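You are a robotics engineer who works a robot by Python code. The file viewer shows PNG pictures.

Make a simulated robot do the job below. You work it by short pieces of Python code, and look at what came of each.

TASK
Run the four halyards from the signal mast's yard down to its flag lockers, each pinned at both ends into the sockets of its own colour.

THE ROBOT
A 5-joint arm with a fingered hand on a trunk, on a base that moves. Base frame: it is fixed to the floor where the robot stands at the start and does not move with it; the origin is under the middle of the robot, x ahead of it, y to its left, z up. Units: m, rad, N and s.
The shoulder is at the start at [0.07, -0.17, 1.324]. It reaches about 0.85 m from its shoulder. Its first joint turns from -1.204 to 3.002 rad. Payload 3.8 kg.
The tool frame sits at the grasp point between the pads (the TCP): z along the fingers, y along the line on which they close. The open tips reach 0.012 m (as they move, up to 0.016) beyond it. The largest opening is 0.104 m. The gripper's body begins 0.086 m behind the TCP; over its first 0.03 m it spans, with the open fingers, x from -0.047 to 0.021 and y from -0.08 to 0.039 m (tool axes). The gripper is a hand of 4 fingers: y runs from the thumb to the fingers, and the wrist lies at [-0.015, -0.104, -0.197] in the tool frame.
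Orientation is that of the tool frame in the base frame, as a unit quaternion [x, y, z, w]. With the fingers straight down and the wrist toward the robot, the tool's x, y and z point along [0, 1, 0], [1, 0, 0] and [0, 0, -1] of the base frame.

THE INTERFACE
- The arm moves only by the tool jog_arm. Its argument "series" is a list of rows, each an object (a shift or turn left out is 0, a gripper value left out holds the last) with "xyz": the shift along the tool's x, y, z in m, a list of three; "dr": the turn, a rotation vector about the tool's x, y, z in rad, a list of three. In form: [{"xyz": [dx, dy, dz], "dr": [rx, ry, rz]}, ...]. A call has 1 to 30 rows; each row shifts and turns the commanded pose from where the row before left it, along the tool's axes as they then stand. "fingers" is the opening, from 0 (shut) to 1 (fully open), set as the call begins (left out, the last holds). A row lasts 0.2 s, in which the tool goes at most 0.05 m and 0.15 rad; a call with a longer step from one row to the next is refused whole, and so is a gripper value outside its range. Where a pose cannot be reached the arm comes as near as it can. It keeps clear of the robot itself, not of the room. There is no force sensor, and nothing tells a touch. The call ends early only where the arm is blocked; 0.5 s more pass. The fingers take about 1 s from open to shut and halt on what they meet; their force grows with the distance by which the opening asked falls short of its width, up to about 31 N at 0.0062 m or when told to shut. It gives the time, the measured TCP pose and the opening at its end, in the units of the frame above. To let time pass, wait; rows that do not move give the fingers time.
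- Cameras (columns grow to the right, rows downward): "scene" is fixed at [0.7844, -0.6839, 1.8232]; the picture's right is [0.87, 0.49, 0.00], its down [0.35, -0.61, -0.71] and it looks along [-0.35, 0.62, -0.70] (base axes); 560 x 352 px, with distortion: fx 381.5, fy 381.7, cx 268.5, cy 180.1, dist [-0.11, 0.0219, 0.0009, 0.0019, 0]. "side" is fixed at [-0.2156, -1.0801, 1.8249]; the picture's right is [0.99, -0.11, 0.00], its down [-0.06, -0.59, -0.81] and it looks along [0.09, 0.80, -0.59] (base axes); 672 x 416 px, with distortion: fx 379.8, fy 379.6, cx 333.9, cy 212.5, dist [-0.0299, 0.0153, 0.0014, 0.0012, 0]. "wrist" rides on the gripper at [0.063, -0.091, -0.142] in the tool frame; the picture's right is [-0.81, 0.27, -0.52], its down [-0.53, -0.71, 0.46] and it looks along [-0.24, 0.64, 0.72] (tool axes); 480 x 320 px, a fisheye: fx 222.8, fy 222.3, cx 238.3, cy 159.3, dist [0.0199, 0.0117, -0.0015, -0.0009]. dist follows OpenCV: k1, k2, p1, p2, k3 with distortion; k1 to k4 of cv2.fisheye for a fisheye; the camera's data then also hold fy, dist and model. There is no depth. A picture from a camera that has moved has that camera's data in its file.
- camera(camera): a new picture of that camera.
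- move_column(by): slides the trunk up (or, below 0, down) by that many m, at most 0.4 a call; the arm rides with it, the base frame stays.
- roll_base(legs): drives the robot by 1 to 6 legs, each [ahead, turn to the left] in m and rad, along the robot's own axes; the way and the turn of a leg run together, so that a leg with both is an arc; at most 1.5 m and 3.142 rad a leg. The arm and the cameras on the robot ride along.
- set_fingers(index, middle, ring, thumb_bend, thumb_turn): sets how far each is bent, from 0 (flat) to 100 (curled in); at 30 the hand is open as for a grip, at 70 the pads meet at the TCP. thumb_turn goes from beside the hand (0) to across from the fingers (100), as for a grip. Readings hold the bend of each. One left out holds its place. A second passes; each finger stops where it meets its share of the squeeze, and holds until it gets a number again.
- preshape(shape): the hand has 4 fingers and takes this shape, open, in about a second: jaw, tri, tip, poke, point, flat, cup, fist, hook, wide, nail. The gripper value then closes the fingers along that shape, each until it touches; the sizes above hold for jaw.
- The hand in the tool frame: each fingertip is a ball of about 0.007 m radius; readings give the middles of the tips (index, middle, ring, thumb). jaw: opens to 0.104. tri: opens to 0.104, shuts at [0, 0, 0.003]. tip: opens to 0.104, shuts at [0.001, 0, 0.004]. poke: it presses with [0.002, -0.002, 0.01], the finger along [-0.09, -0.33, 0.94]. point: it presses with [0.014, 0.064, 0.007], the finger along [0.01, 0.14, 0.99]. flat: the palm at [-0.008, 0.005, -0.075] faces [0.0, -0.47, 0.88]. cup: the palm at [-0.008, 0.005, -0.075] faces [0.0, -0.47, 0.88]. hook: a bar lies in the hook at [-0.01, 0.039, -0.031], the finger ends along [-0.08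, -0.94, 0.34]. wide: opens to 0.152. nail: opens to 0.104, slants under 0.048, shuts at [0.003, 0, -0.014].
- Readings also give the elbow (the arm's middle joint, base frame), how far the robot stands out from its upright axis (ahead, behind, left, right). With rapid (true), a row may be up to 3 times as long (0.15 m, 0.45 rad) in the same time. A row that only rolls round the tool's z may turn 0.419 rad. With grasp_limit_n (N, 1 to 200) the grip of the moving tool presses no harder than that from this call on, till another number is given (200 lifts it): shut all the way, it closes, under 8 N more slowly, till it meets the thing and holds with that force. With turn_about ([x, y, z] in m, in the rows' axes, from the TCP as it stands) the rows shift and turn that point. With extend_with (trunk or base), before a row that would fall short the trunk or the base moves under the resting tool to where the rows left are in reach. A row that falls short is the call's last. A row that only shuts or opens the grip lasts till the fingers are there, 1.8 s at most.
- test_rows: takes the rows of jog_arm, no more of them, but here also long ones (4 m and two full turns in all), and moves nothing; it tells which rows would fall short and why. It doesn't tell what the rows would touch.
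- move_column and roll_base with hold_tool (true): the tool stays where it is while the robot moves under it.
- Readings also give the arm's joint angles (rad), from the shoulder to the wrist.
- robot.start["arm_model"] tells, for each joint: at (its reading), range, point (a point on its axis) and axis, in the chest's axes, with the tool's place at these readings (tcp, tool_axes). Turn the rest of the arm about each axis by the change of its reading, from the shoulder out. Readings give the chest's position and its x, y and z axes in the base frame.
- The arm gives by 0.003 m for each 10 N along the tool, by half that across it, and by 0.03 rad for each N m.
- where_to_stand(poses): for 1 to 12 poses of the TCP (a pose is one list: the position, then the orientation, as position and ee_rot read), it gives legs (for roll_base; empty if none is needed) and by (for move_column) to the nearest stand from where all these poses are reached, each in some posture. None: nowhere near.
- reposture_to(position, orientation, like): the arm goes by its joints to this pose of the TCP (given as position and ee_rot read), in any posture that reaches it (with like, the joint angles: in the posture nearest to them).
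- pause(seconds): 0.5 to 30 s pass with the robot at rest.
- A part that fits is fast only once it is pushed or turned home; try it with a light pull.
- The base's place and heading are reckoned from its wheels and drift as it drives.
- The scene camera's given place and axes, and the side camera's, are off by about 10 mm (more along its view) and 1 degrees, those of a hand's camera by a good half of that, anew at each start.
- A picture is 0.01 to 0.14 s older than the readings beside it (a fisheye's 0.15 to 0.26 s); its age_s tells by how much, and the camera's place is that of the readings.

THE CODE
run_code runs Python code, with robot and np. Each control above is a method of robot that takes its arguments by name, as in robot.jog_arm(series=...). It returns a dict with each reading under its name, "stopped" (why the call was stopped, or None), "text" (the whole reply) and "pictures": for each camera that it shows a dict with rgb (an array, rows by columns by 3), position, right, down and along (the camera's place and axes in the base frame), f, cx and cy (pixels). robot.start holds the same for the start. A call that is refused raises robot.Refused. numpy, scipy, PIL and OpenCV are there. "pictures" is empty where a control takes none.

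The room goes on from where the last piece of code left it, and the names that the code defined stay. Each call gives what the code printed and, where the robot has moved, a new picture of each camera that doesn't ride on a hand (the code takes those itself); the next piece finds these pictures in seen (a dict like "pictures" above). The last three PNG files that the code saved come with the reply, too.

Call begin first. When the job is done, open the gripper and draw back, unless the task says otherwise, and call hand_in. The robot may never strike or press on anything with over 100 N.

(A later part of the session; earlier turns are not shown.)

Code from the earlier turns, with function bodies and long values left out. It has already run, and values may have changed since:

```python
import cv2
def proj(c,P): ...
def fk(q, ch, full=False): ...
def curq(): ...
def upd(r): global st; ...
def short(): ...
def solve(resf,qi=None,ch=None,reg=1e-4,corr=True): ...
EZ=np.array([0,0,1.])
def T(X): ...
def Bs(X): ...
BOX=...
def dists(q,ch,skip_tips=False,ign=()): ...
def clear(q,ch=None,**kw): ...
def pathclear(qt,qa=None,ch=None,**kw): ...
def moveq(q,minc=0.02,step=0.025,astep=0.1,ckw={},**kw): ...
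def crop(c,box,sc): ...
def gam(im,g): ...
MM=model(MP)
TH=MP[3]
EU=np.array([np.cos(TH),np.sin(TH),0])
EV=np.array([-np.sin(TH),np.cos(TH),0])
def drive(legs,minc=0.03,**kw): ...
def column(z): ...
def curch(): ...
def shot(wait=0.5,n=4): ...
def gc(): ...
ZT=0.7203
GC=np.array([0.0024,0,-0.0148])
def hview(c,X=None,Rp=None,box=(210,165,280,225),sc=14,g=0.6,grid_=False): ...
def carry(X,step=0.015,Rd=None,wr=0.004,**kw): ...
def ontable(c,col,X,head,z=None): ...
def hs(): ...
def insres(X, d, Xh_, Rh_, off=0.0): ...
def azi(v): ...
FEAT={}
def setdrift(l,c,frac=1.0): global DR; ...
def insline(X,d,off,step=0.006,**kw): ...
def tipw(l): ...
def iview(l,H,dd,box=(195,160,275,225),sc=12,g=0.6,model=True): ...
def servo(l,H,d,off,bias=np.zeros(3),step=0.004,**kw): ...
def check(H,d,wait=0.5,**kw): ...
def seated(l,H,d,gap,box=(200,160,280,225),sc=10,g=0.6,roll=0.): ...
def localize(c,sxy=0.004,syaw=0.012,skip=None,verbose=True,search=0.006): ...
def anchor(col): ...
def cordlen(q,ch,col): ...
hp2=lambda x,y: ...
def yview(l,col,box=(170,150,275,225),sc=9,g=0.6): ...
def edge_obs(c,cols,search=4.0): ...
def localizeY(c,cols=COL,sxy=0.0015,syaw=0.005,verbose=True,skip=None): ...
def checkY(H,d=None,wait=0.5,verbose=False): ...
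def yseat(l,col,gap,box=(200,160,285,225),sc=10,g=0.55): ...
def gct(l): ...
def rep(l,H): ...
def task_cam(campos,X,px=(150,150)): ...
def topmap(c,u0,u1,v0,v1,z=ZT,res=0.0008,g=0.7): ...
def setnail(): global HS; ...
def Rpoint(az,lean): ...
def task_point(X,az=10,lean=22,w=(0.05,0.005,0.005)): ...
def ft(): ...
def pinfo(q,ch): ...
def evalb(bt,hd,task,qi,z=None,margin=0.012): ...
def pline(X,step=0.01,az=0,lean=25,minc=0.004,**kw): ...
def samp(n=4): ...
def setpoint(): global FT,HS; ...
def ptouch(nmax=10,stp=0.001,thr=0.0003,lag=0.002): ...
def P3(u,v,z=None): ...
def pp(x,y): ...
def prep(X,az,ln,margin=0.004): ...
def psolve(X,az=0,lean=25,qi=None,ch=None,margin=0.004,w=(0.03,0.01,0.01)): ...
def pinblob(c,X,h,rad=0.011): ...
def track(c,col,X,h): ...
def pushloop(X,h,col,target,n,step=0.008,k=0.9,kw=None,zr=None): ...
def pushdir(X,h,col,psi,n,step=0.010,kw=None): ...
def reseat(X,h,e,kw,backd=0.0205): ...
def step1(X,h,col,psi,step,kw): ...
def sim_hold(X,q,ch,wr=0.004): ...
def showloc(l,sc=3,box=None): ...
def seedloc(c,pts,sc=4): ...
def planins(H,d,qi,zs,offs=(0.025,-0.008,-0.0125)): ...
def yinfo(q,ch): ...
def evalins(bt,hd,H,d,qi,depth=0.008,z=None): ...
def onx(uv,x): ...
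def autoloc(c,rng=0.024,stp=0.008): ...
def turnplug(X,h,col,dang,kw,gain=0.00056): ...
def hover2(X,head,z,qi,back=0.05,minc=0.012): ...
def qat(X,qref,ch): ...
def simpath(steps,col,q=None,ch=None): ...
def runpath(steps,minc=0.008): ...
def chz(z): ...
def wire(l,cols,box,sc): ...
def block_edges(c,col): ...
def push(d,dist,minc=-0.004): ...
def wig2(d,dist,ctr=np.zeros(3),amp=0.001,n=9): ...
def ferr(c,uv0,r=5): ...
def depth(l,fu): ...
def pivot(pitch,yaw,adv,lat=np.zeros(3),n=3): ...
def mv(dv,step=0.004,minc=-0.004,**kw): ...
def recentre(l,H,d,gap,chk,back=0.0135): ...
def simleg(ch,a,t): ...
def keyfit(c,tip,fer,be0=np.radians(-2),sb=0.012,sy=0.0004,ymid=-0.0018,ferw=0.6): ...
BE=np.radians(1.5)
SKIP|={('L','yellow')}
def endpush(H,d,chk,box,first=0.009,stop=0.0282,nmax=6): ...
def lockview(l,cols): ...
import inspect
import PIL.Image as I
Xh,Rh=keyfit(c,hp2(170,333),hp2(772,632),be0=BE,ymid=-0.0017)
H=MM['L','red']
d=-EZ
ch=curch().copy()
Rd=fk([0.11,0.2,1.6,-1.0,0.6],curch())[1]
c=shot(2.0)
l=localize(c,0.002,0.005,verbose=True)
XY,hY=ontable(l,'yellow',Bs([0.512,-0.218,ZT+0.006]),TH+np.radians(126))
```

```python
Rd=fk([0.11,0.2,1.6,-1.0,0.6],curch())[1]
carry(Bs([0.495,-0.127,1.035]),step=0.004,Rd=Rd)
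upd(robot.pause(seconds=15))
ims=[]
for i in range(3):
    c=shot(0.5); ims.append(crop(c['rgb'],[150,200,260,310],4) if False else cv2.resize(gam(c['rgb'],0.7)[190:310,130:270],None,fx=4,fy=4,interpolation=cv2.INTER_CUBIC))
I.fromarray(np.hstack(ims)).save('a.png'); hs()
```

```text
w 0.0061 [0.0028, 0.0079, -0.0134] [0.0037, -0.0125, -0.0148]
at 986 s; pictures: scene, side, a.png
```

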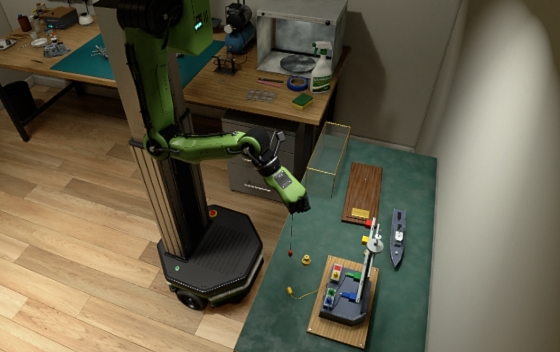

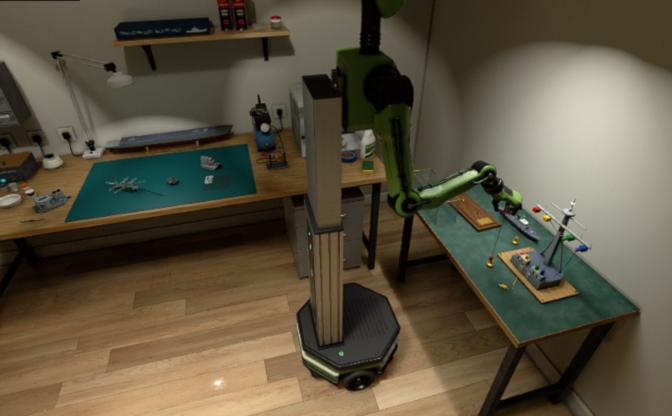

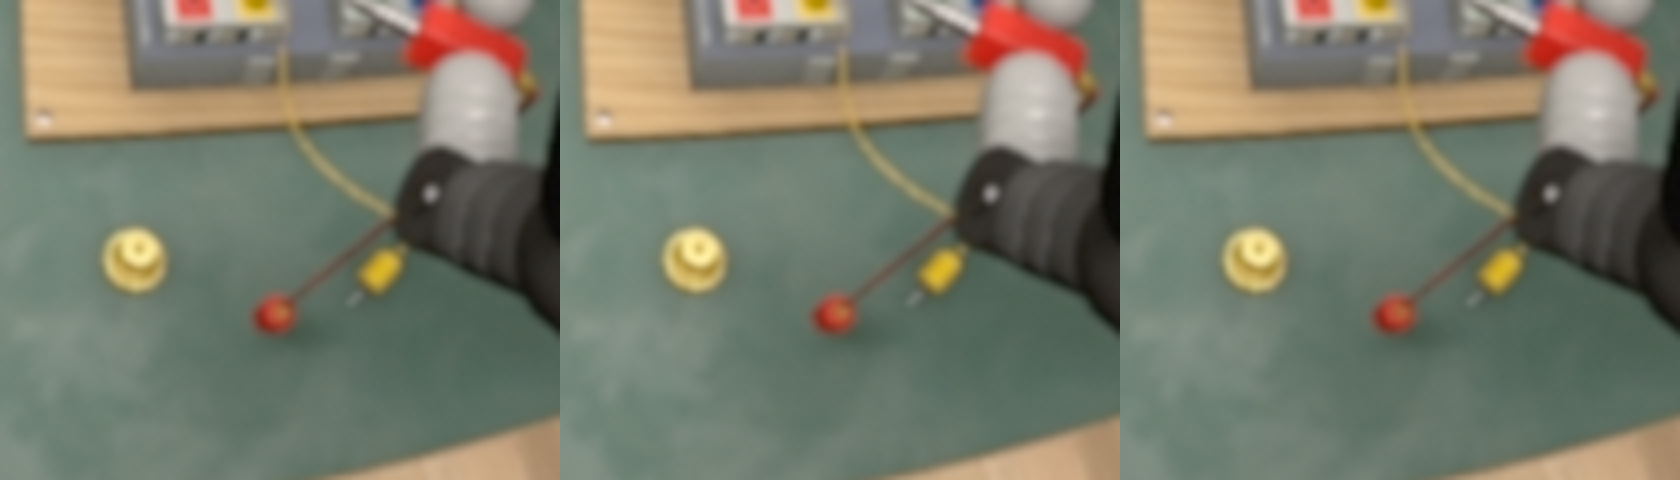

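```python
G0=np.array([0.495,-0.124])
carry(Bs([*G0,0.985]),step=0.008,Rd=Rd); upd(robot.pause(seconds=1))
carry(Bs([*G0,0.972]),step=0.005,Rd=Rd)
carry(Bs([G0[0]+0.014,G0[1]-0.043,0.945]),step=0.006,Rd=Rd)
carry(Bs([G0[0]+0.018,G0[1]-0.043,0.91]),step=0.01,Rd=Rd)
c=shot(0.7); hs(); short()
I.fromarray(cv2.resize(gam(c['rgb'],0.7),None,fx=3,fy=3,interpolation=cv2.INTER_CUBIC)).save('a.png')
I.fromarray(topmap(c,0.42,0.62,-0.28,-0.05,z=ZT+0.006,res=0.0003)).save('b.png')
```

```text
w 0.0068 [0.0044, 0.0085, -0.0145] [0.0037, -0.0125, -0.0148]
t 994.6 p [ 0.5349 -0.0797  0.8953] q [ 0.089  0.251  1.351 -0.73   0.63 ] ch [-0.0325  0.1469  1.4667  0.1192] w 0.0068 stop None
at 995 s; pictures: scene, side, a.png, b.png
```

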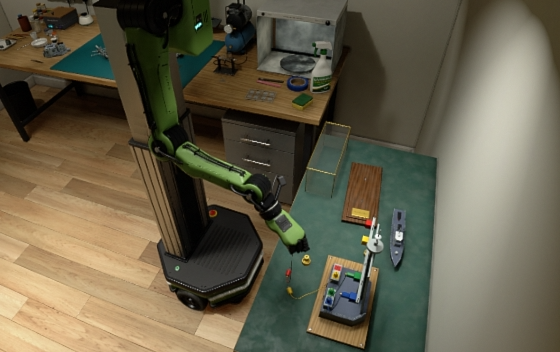

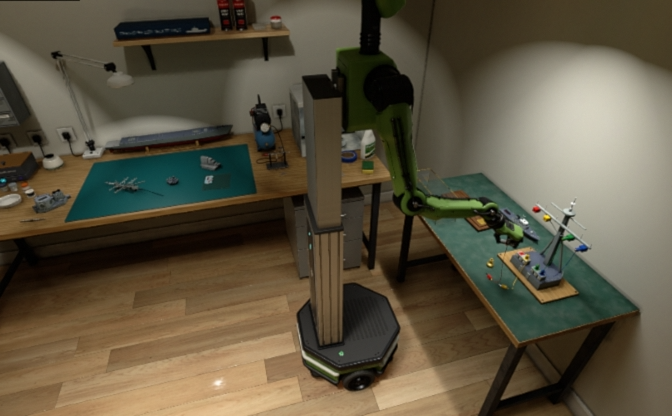

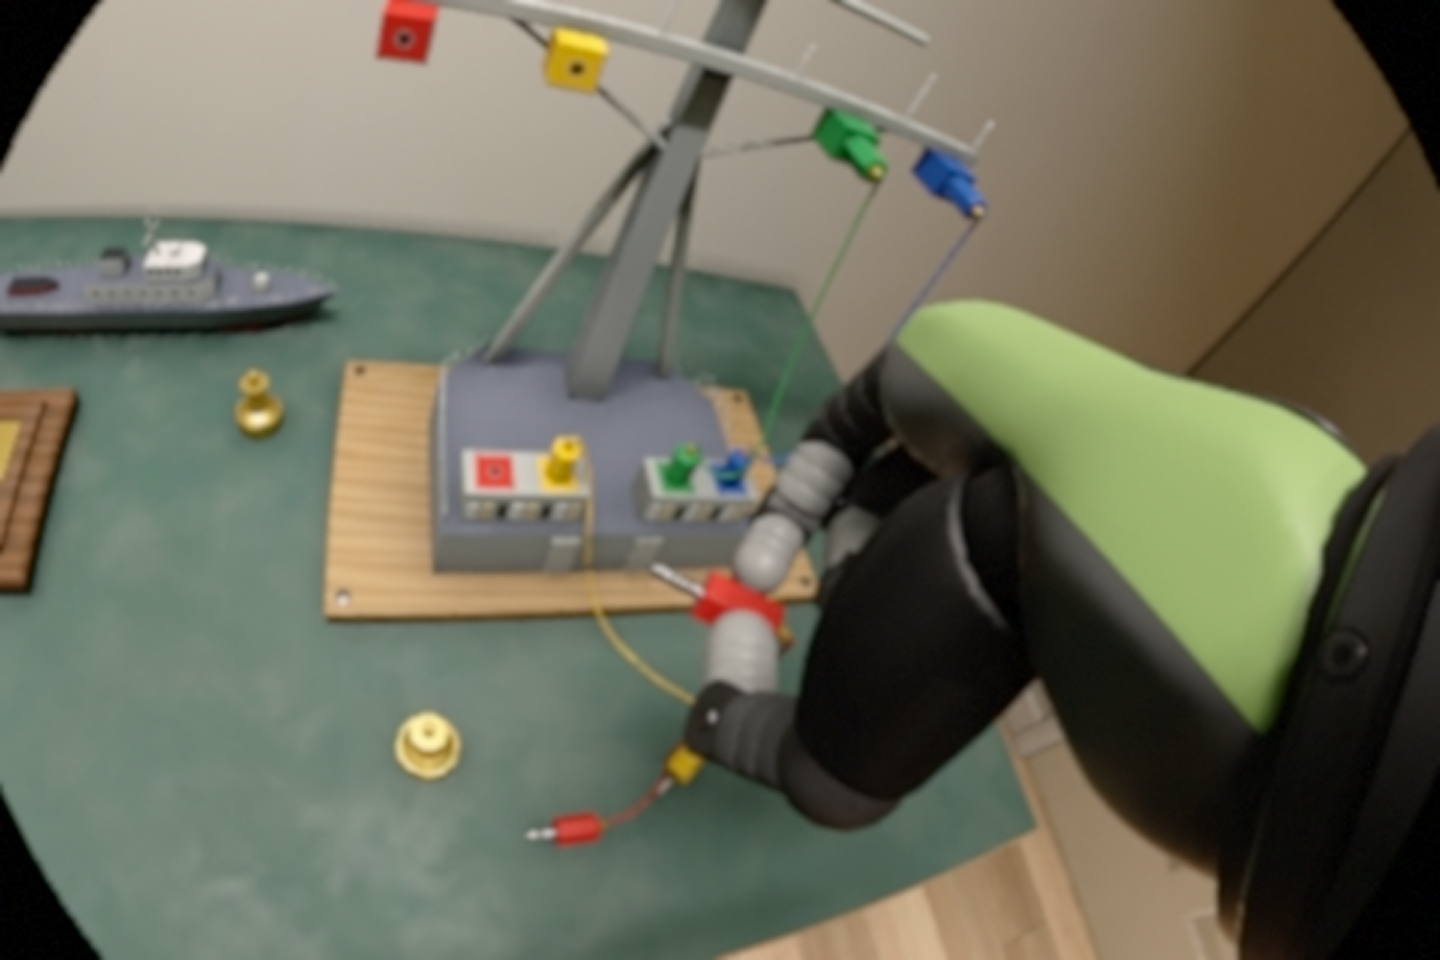

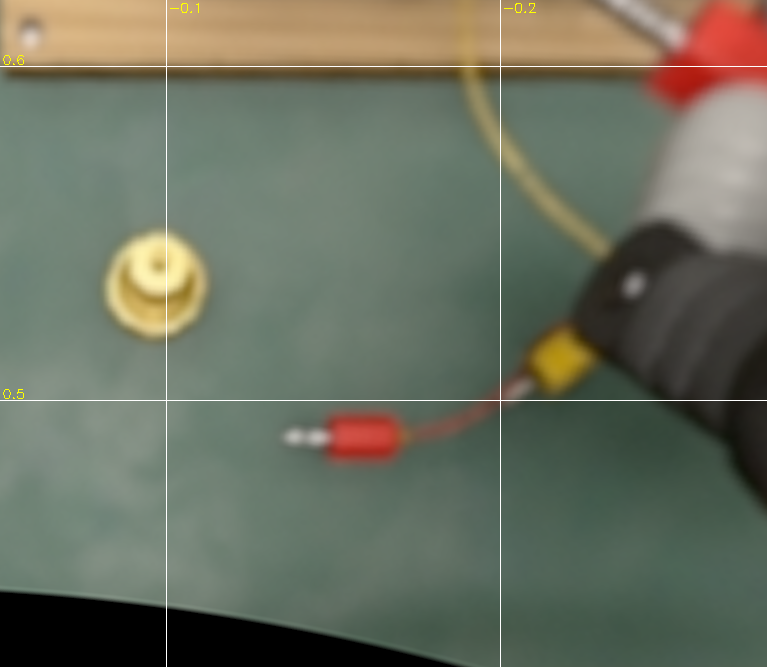

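```python
l=localize(c,0.002,0.005,verbose=True)
I.fromarray(topmap(l,0.42,0.62,-0.28,-0.05,z=ZT+0.004,res=0.0003)).save('b.png')
carry(Bs([0.53,-0.145,0.905]),step=0.01,Rd=Rd)
for z in (1.39,1.315,1.24):
    column(z); 
    if z>1.25: carry(Bs([0.53,-0.145,0.905]),step=0.015,Rd=Rd)
short(); print(T(gc()))
H=MM['L','red']; d=-EZ
q,res=solve(insres(H-0.045*EU-0.01*EV,d,Xh,Rh,0.03),qi=[0.21,0.04,1.49,-0.31,-1.43]); print(q,np.abs(res).max(),pathclear(curq(),q) if True else None)
for s_ in np.linspace(0,1,9):
    qq=curq()+(q-curq())*s_; p,R=fk(qq); print(T(p+R@GC),clear(qq,curch()))
```

```text
loc [-0.0009  0.0002 -0.0003 -0.0021  0.0019 -0.0003] sd [0.0008 0.0008 0.0005] Lr:0.1 Yr:0.0 Yy:0.1 S0:0.5 S2:0.6 F0:0.2 F1:0.1 F2:0.1 F3:0.0
t 1004.0 p [ 0.5467 -0.0557  0.8143] q [ 0.148  0.267  1.796 -1.236  0.63 ] ch [-0.0319  0.1466  1.2401  0.1192] w 0.006 stop None
[ 0.5288 -0.1445  0.8292]
[ 0.0704  0.1496  1.5761 -0.2326 -1.3357] 1.2778253862897844e-08 (np.float64(0.0359), 2, 'p_lyellow')
Traceback (most recent call last):
  File "code220", line 11, in <module>
    qq=curq()+(q-curq())*s_; p,R=fk(qq); print(T(p+R@GC),clear(qq,curch()))
                                 ~~^^^^
TypeError: fk() missing 1 required positional argument: 'ch'
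at 1004 s; pictures: scene, side, b.png
```

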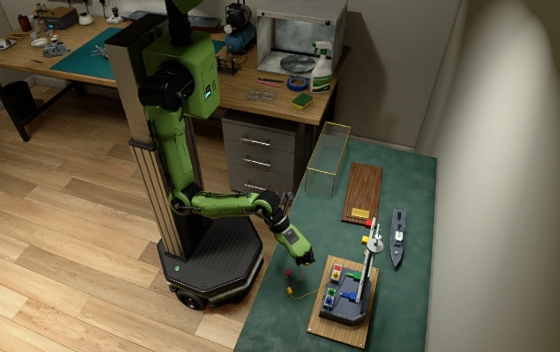

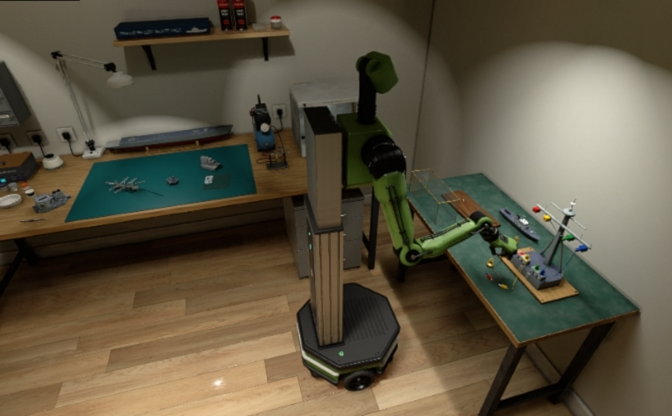

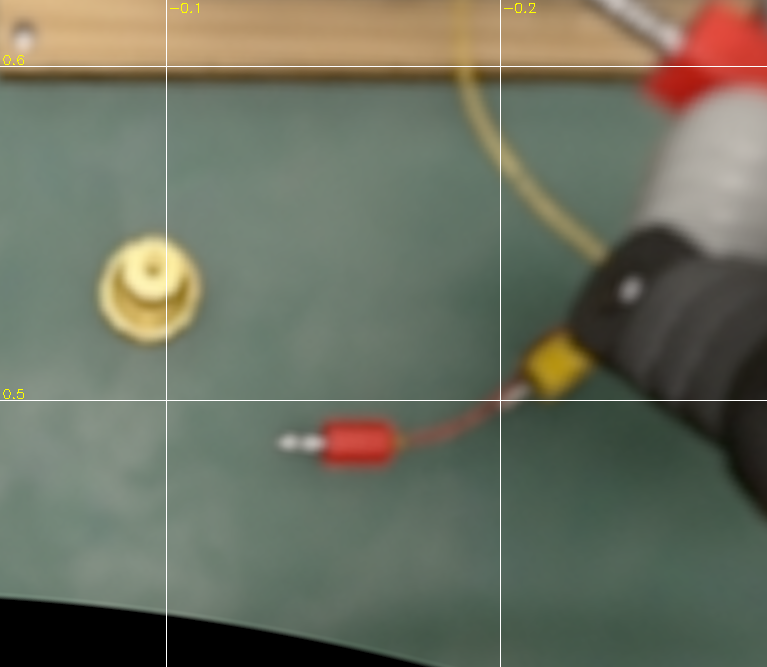

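```python
BOX['brass1']=([0.517,-0.111,0.72],[0.549,-0.079,0.768])
for s_ in np.linspace(0,1,9):
    qq=curq()+(q-curq())*s_; p,R=fk(qq,curch()); print(T(p+R@GC),clear(qq,curch()))
planins(H,d,q,[1.24])
moveq(q,minc=0.012,step=0.02,astep=0.14); short(); hs()
c=shot(0.7); l=localize(c,0.003,0.006,verbose=True)
I.fromarray(showloc(l,3)).save('a.png'); I.fromarray(hview(c,box=(205,165,280,225))).save('b.png')
```

```text
[ 0.5296 -0.1451  0.8283] (np.float64(0.0537), 4, 'brass1')
[ 0.5386 -0.1423  0.8237] (np.float64(0.0462), 4, 'brass1')
[ 0.5475 -0.1406  0.8206] (np.float64(0.0425), 4, 'brass1')
[ 0.5565 -0.1398  0.8194] (np.float64(0.0437), 2, 'p_lyellow')
[ 0.5653 -0.1394  0.8203] (np.float64(0.0389), 2, 'p_lyellow')
[ 0.5736 -0.1391  0.8237] (np.float64(0.0363), 2, 'p_lyellow')
[ 0.5809 -0.1384  0.8295] (np.float64(0.0361), 2, 'p_lyellow')
[ 0.5866 -0.1369  0.8377] (np.float64(0.0384), 2, 'p_lyellow')
[ 0.5903 -0.1344  0.8481] (np.float64(0.0423), 0, 'p_lyellow')
1.24 0.025 [ 0.21  0.1   1.39 -0.19 -1.39] 0.0 yaz 48.0 []
1.24 -0.008 [ 0.22  0.09  1.26 -0.06 -1.39] 0.0 yaz 48.0 [(0, 'lockers', np.float64(0.009)), (1, 'lockers', np.float64(0.01)), (2, 'lockers', np.float64(0.01)), (4, 'p_lyellow', np.float64(0.011))]
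1.24 -0.0125 [ 0.22  0.09  1.24 -0.05 -1.4 ] 0.0 yaz 48.0 [(0, 'lockers', np.float64(0.005)), (1, 'lockers', np.float64(0.005)), (2, 'lockers', np.float64(0.006)), (4, 'lockers', np.float64(0.01)), (15, 'brass1', np.float64(0.012))]
t 1007.6 p [ 0.6156 -0.0433  0.8464] q [ 0.068  0.15   1.574 -0.223 -1.339] ch [-0.0317  0.1465  1.2401  0.1192] w 0.006 stop None
w 0.006 [0.0032, 0.0088, -0.013] [0.0032, -0.0124, -0.015]
loc [-0.0058 -0.0021 -0.0004 -0.0011  0.0016  0.0005] sd [0.0006 0.001  0.0007] S0:0.4 F0:0.4 F1:0.1 F2:0.1 F3:0.3
at 1008 s; pictures: scene, side, a.png, b.png
```

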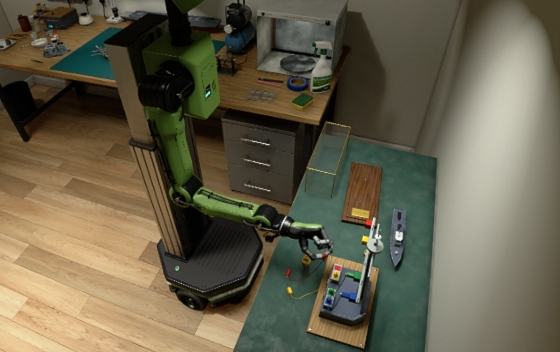

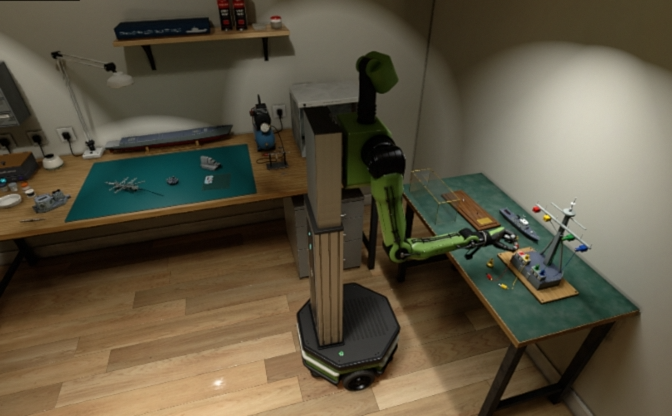

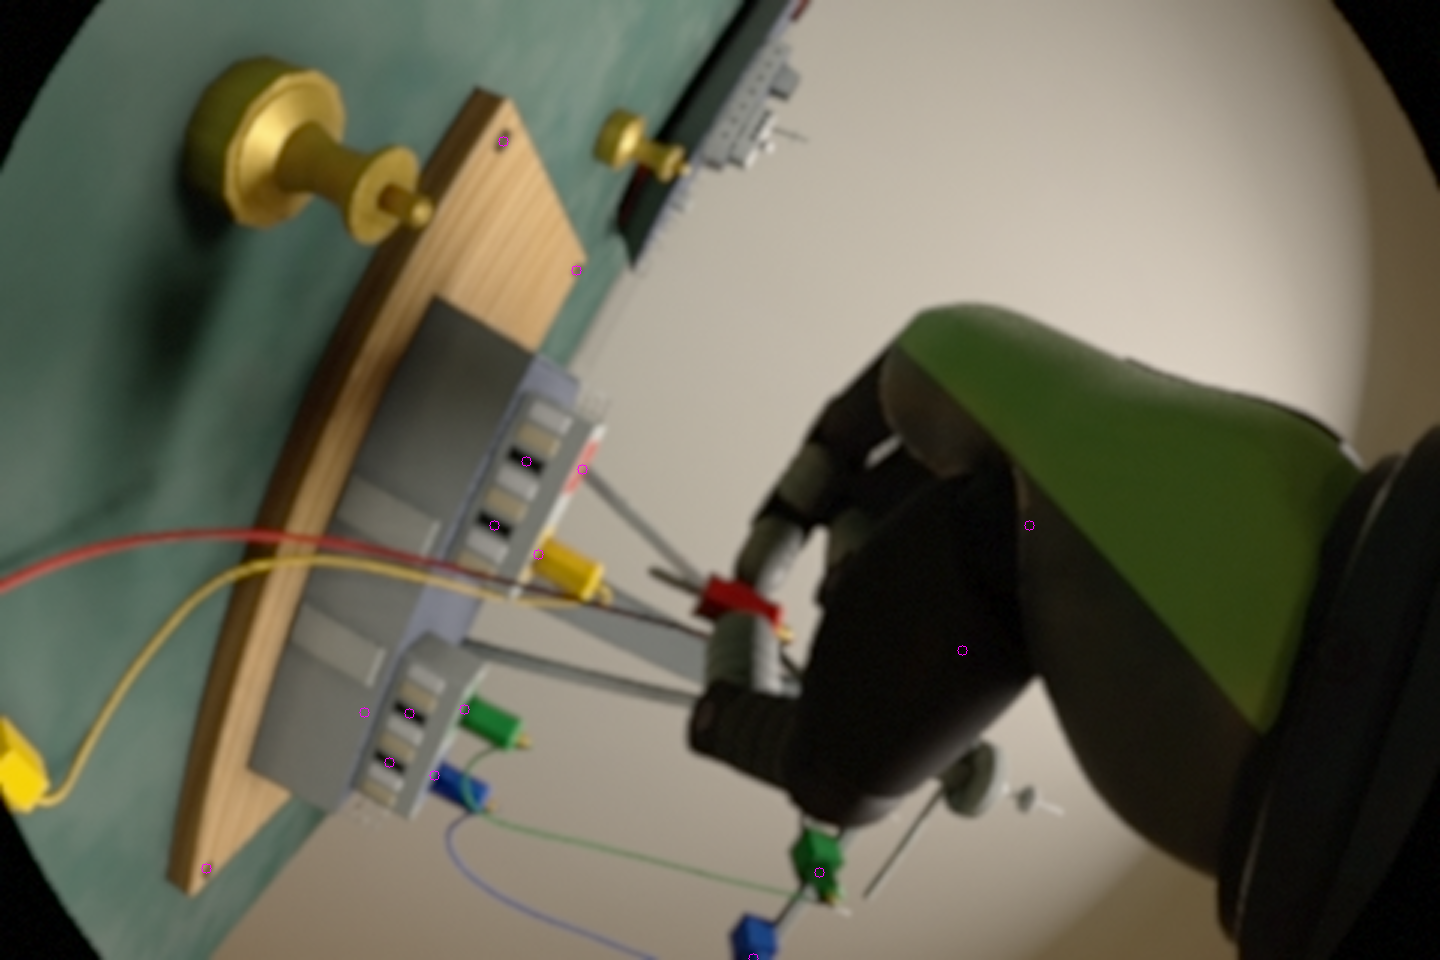

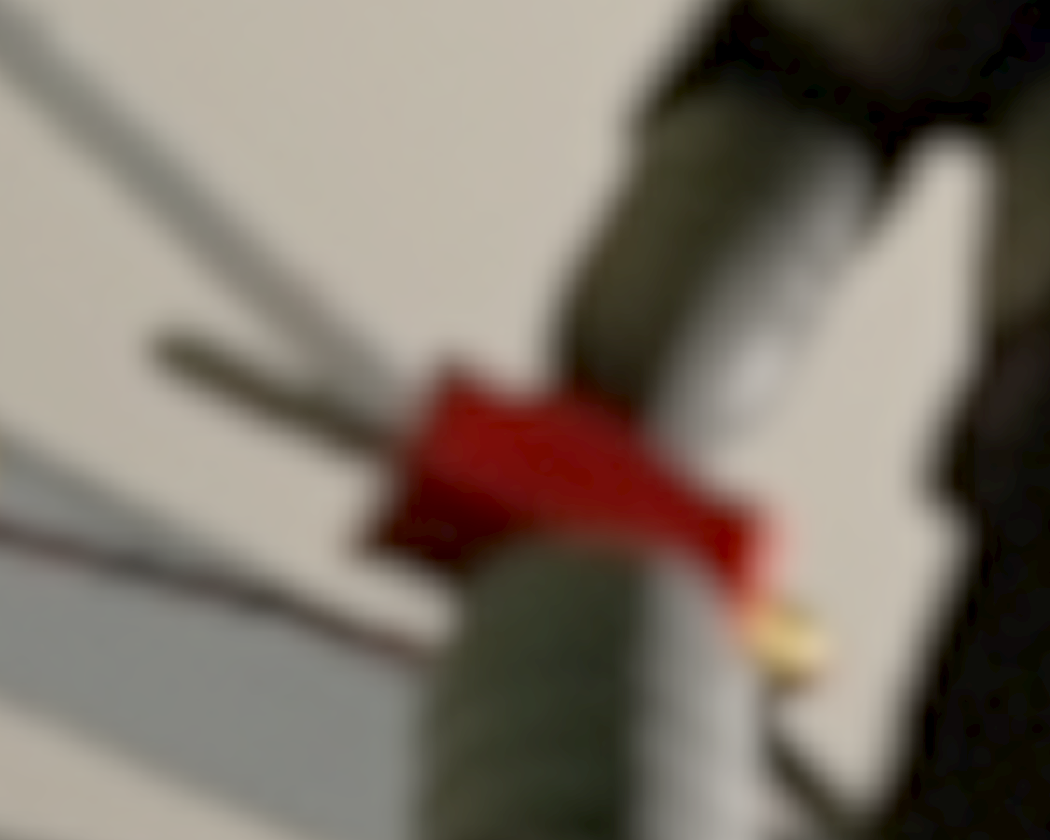

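```python
Xh,Rh=keyfit(c,hp2(166,346),hp2(778,640),be0=BE,ymid=-0.0017)
insline(H,d,0.018,0.012)
l=check(H,d)
servo(l,H,d,0.007); l=check(H,d)
c=shot(); 
I.fromarray(hview(c,box=(205,165,280,225))).save('b.png')
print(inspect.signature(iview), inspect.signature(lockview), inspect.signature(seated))
I.fromarray(showloc(l,3)).save('a.png')
```

```text
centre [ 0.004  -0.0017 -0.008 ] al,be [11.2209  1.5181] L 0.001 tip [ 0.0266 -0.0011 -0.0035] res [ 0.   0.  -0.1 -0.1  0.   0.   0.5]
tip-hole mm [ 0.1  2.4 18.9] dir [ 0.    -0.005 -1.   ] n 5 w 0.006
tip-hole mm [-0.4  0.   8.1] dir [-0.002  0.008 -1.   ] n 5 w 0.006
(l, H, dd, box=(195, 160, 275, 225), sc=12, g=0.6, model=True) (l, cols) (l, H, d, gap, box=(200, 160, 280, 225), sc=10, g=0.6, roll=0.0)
at 1012 s; pictures: scene, side, b.png, a.png
```

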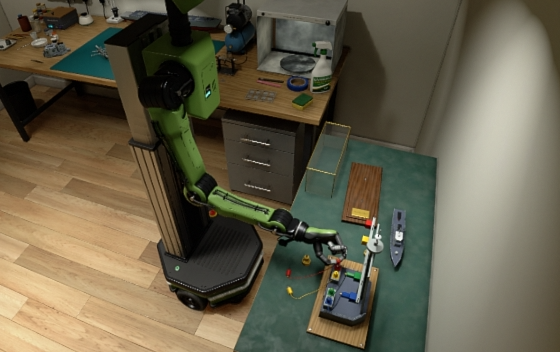

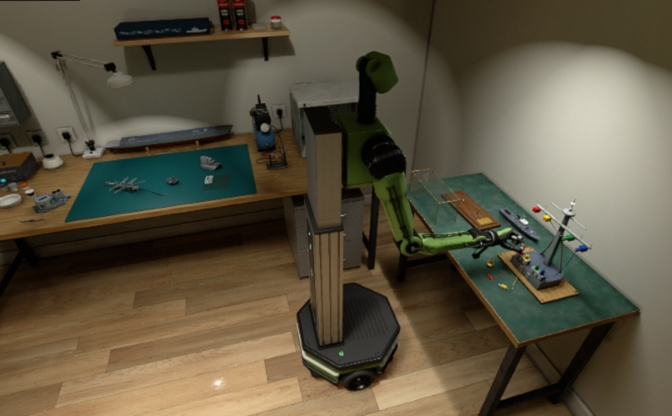

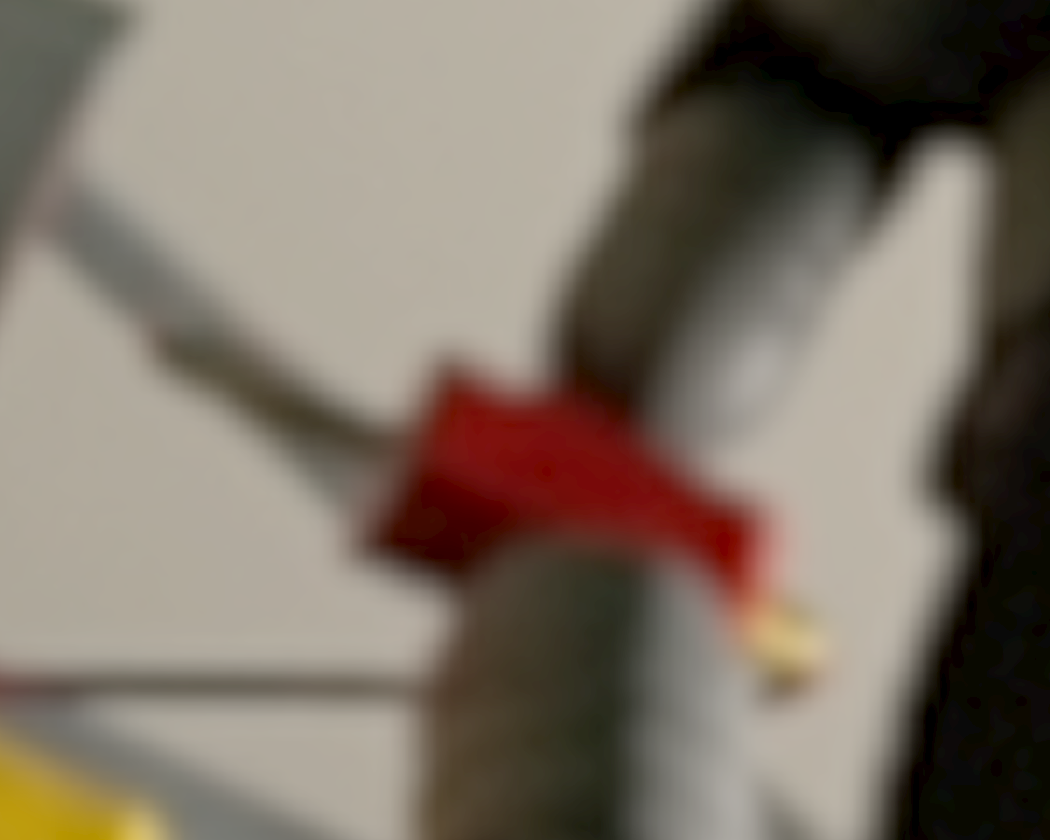

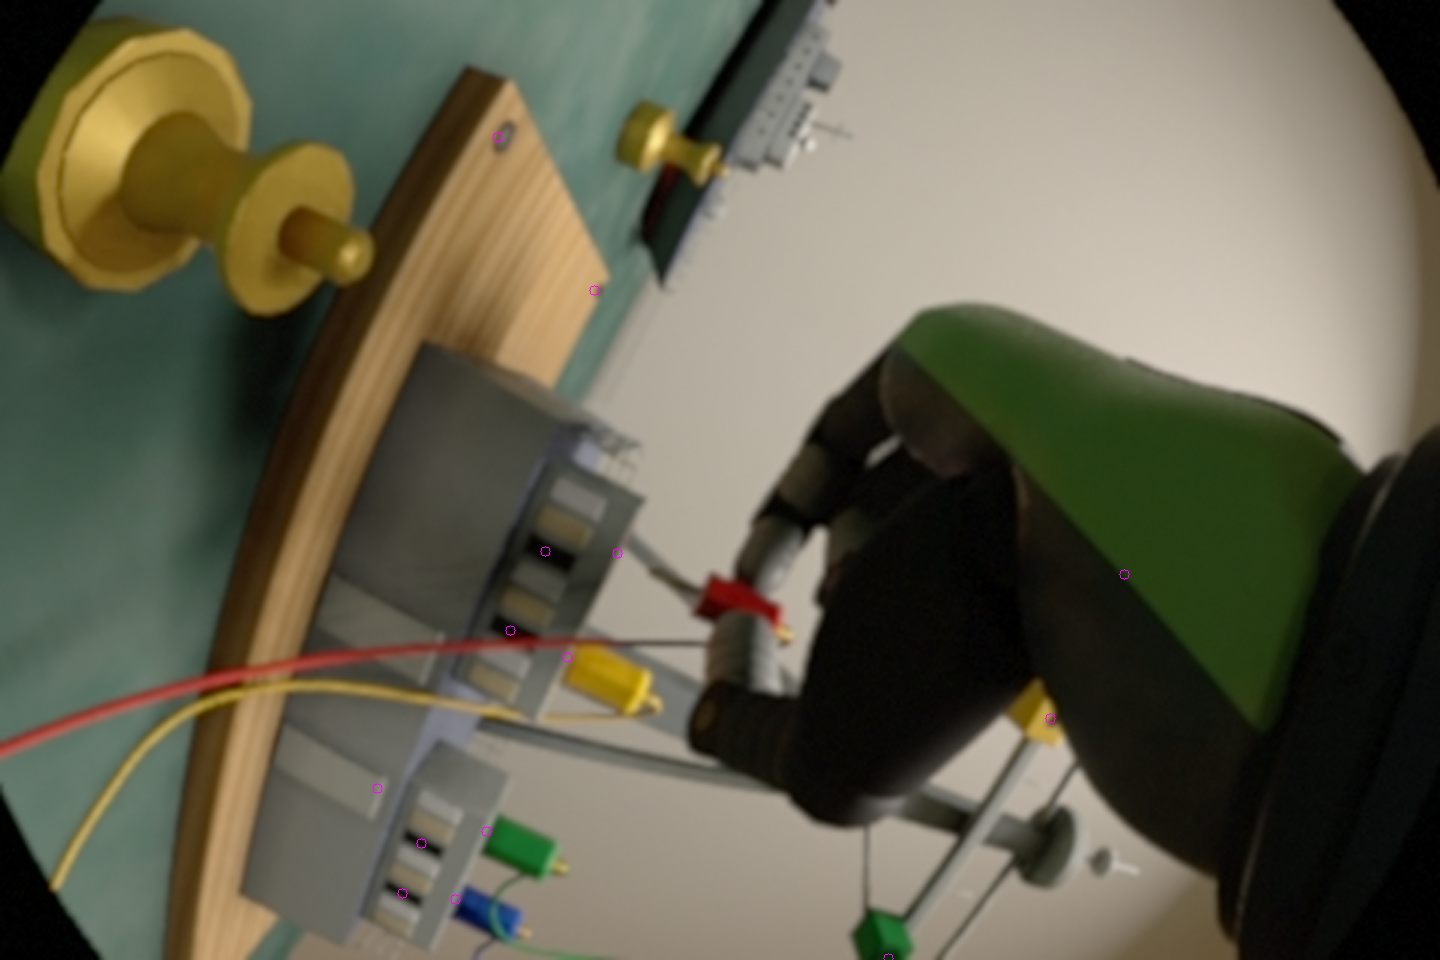

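```python
servo(l,H,d,0.002); l=check(H,d)
for i in range(2):
    t_,_=tipw(l); e=T(t_-H)
    if np.hypot(*e[:2])<0.0005: break
    servo(l,H,d,0.002); l=check(H,d)
I.fromarray(iview(l,H,d)).save('a.png')
```

```text
tip-hole mm [-1.3  2.  -2.3] dir [-0.008 -0.035 -0.999] n 4 w 0.006
tip-hole mm [ 2.2 -1.6  6.1] dir [ 0.016  0.029 -0.999] n 5 w 0.006
tip-hole mm [-0.2 -0.2  1.2] dir [-0.006  0.002 -1.   ] n 5 w 0.006
at 1016 s; pictures: scene, side, a.png
```

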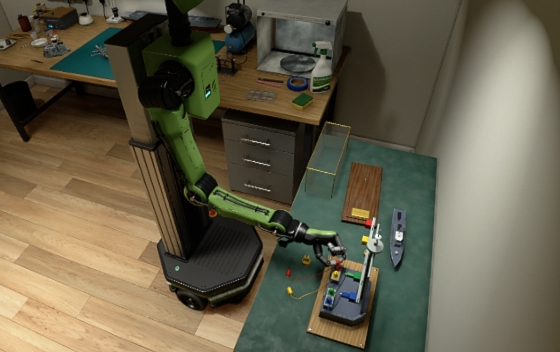

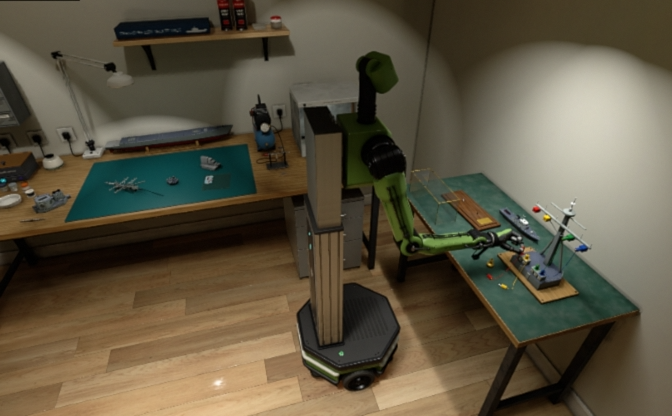

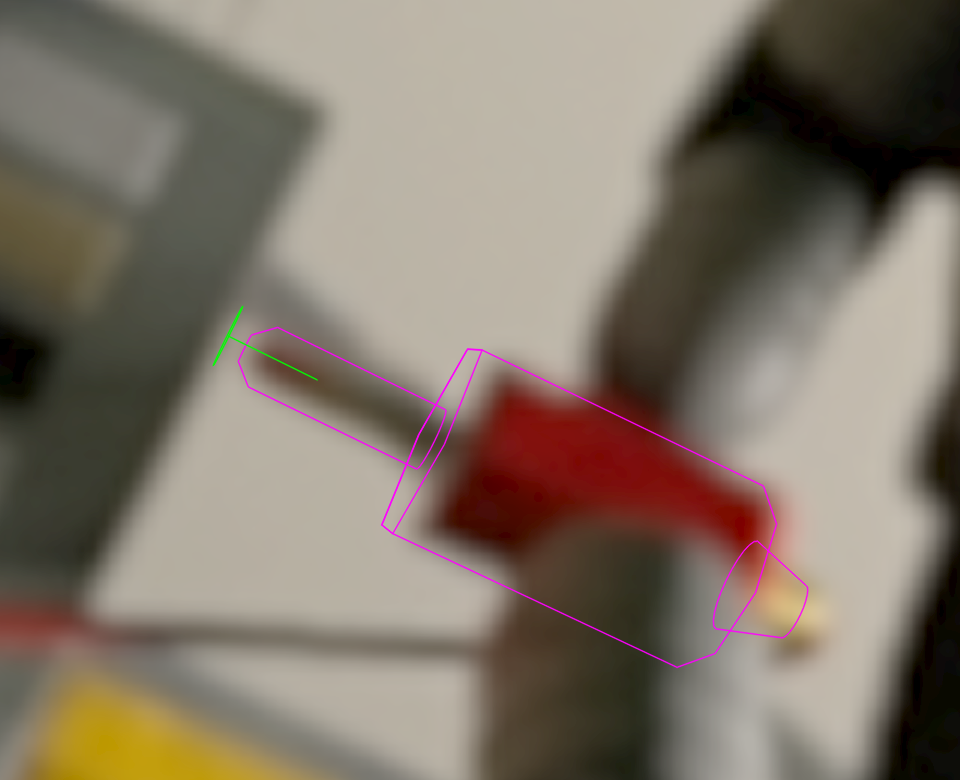

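```python
for i in range(2):
    c=shot(0.5); l=localize(c,0.002,0.005,verbose=True); t_,d_=tipw(l); print((T(t_-H)*1000).round(1),T(d_).round(3))
I.fromarray(showloc(l,5)[500:1600,500:1400]).save('a.png')
```

```text
loc [-0.0044 -0.0013  0.0013 -0.0009  0.0015  0.0002] sd [0.0004 0.0006 0.0005] S0:0.3 F0:0.3 F1:3.7 F2:0.2 F3:0.3
[-0.1 -0.1  1.4] [-0.006  0.001 -1.   ]
loc [-0.0038 -0.0014  0.0019 -0.0009  0.0014  0.0003] sd [0.0004 0.0006 0.0005] S0:0.4 F0:0.5 F1:3.8 F2:0.3 F3:0.3
[-0.2 -0.1  1.4] [-0.006  0.002 -1.   ]
at 1017 s; pictures: scene, side, a.png
```

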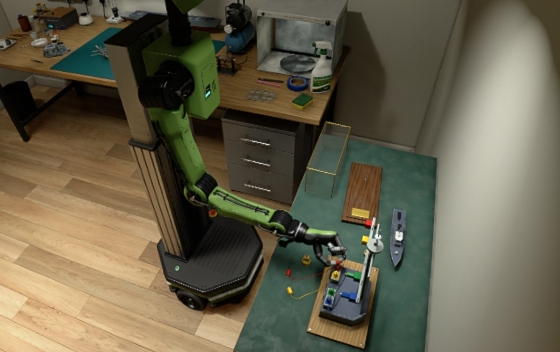

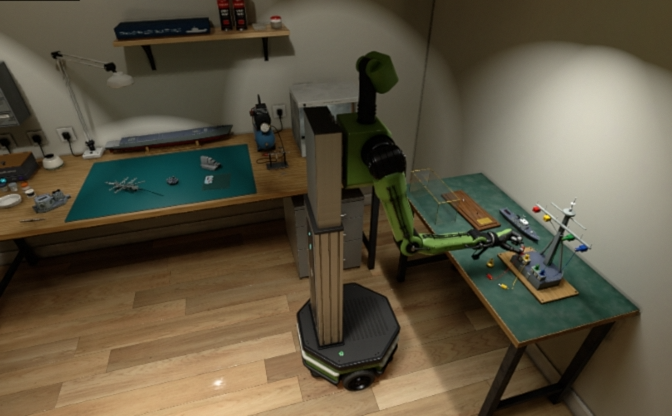

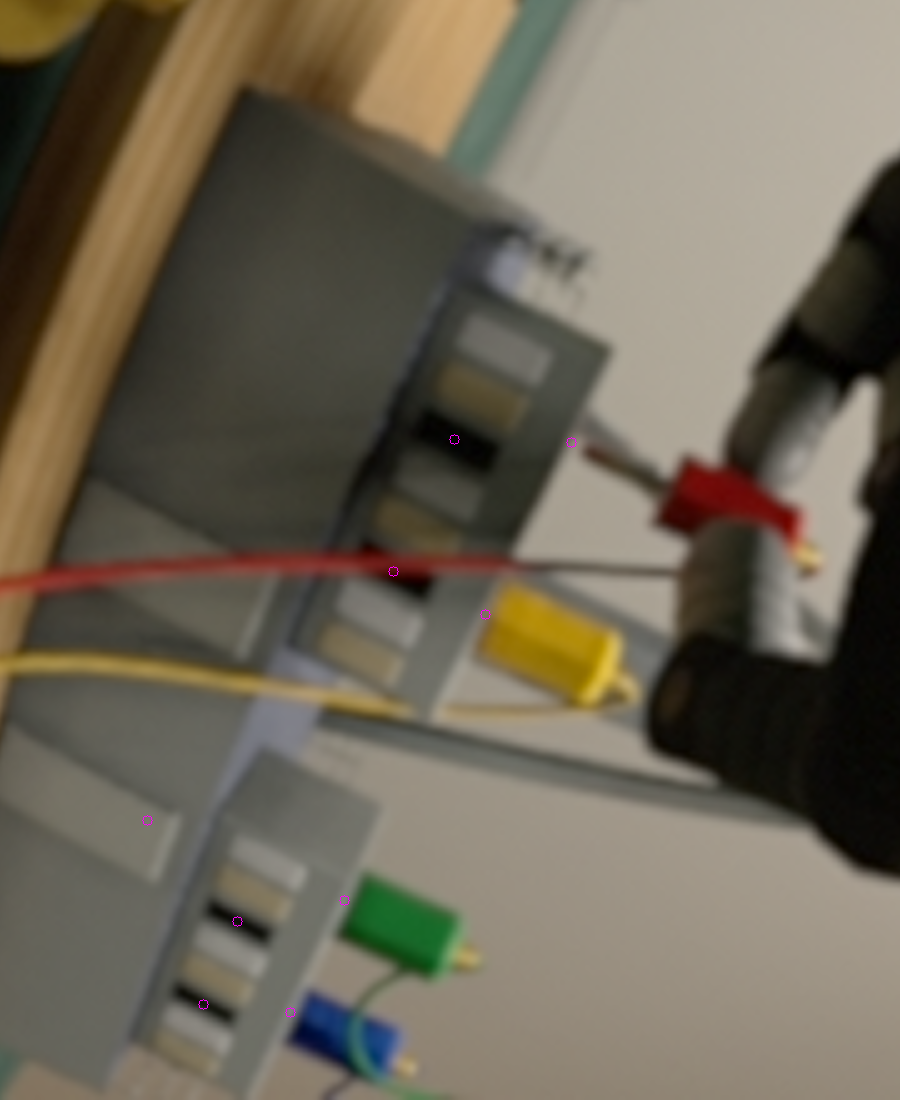

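```python
SKIP.add(('F',1))
l=check(H,d)
servo(l,H,d,-0.0028,step=0.002,minc=0); l=check(H,d); ims=[iview(l,H,d,sc=7)]
push(d,0.0025); l=check(H,d); ims.append(iview(l,H,d,sc=7))
I.fromarray(np.hstack(ims)).save('a.png')
```

```text
tip-hole mm [-0.4 -0.2  1.6] dir [-0.006  0.003 -1.   ] n 4 w 0.006
tip-hole mm [-0.2 -0.2 -2.7] dir [-0.    -0.004 -1.   ] n 4 w 0.0059
tip-hole mm [ 0.4 -0.2 -4.1] dir [ 0.    -0.001 -1.   ] n 3 w 0.0059
at 1021 s; pictures: scene, side, a.png
```

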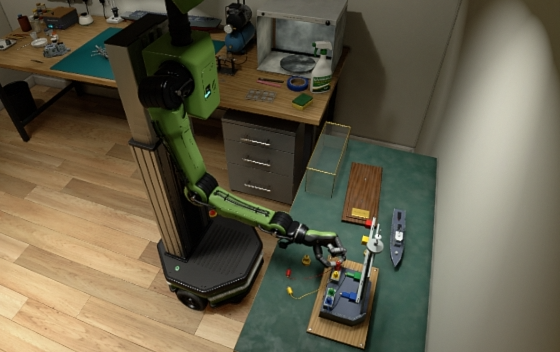

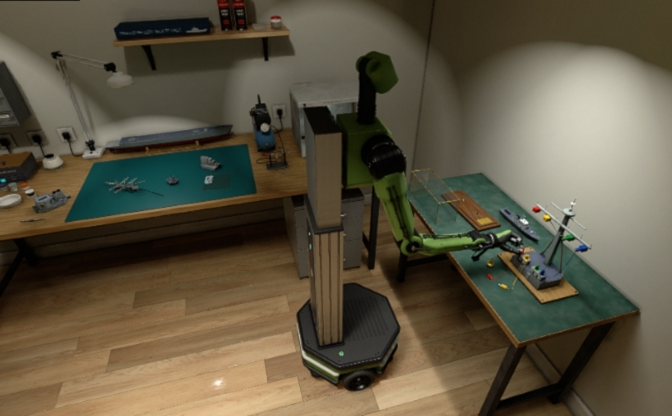

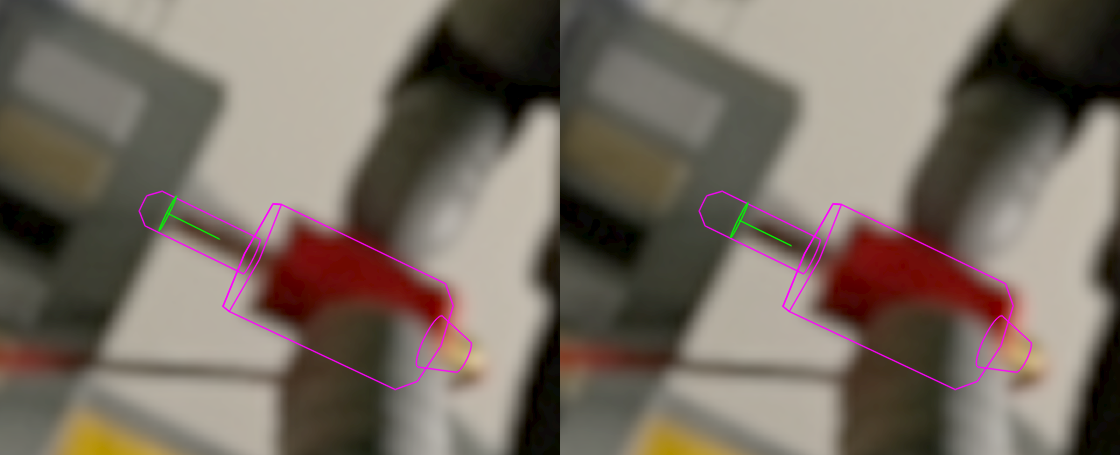

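```python
ims=[]
for i in range(2):
    push(d,0.0025); l=check(H,d); ims.append(iview(l,H,d,sc=8))
I.fromarray(np.hstack(ims)).save('a.png')
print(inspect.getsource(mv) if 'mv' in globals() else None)
```

```text
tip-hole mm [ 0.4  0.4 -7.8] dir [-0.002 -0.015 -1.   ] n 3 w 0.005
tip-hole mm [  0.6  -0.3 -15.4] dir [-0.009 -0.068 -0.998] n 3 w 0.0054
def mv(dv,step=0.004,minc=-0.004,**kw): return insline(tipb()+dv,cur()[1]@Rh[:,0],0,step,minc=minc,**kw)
at 1023 s; pictures: scene, side, a.png
```

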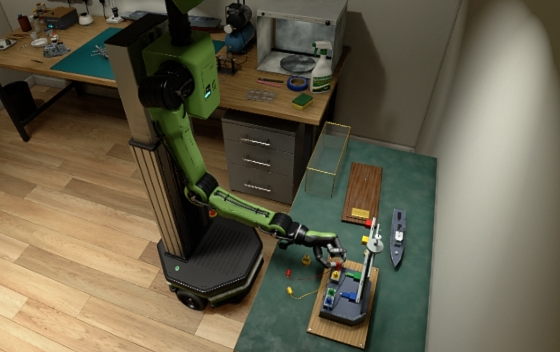

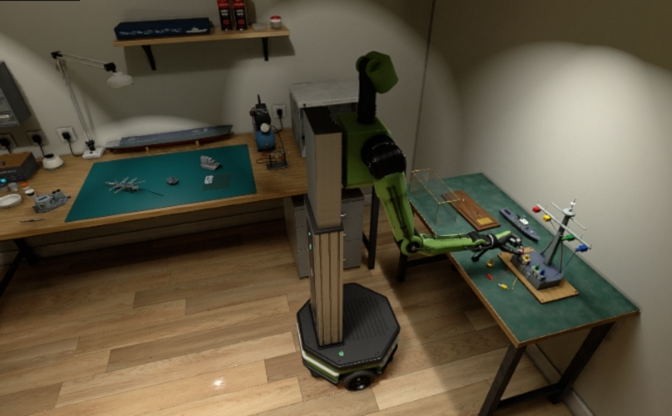

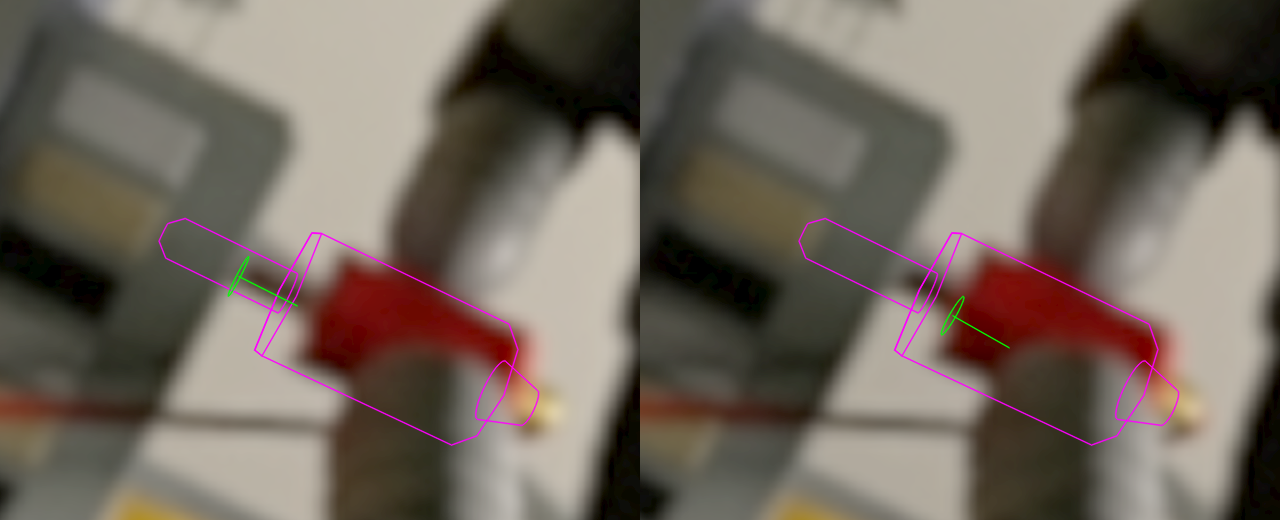

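```python
SKIP.add(('L','red'))
upd(robot.jog_arm(series=[{}],fingers=0.22))
c=shot(0.6); l=localize(c,0.002,0.005,verbose=True); rep(l,H)
I.fromarray(showloc(l,3)).save('a.png')
```

```text
loc [ 0.0082 -0.0017  0.0002 -0.0003  0.0009  0.0015] sd [0.0009 0.0007 0.0007] F0:0.3 F2:0.6 F3:0.2
GC-hole mm [-4.8  4.  17.3] tool [-15.7  -0.7  -9.5]
at 1025 s; pictures: scene, side, a.png
```

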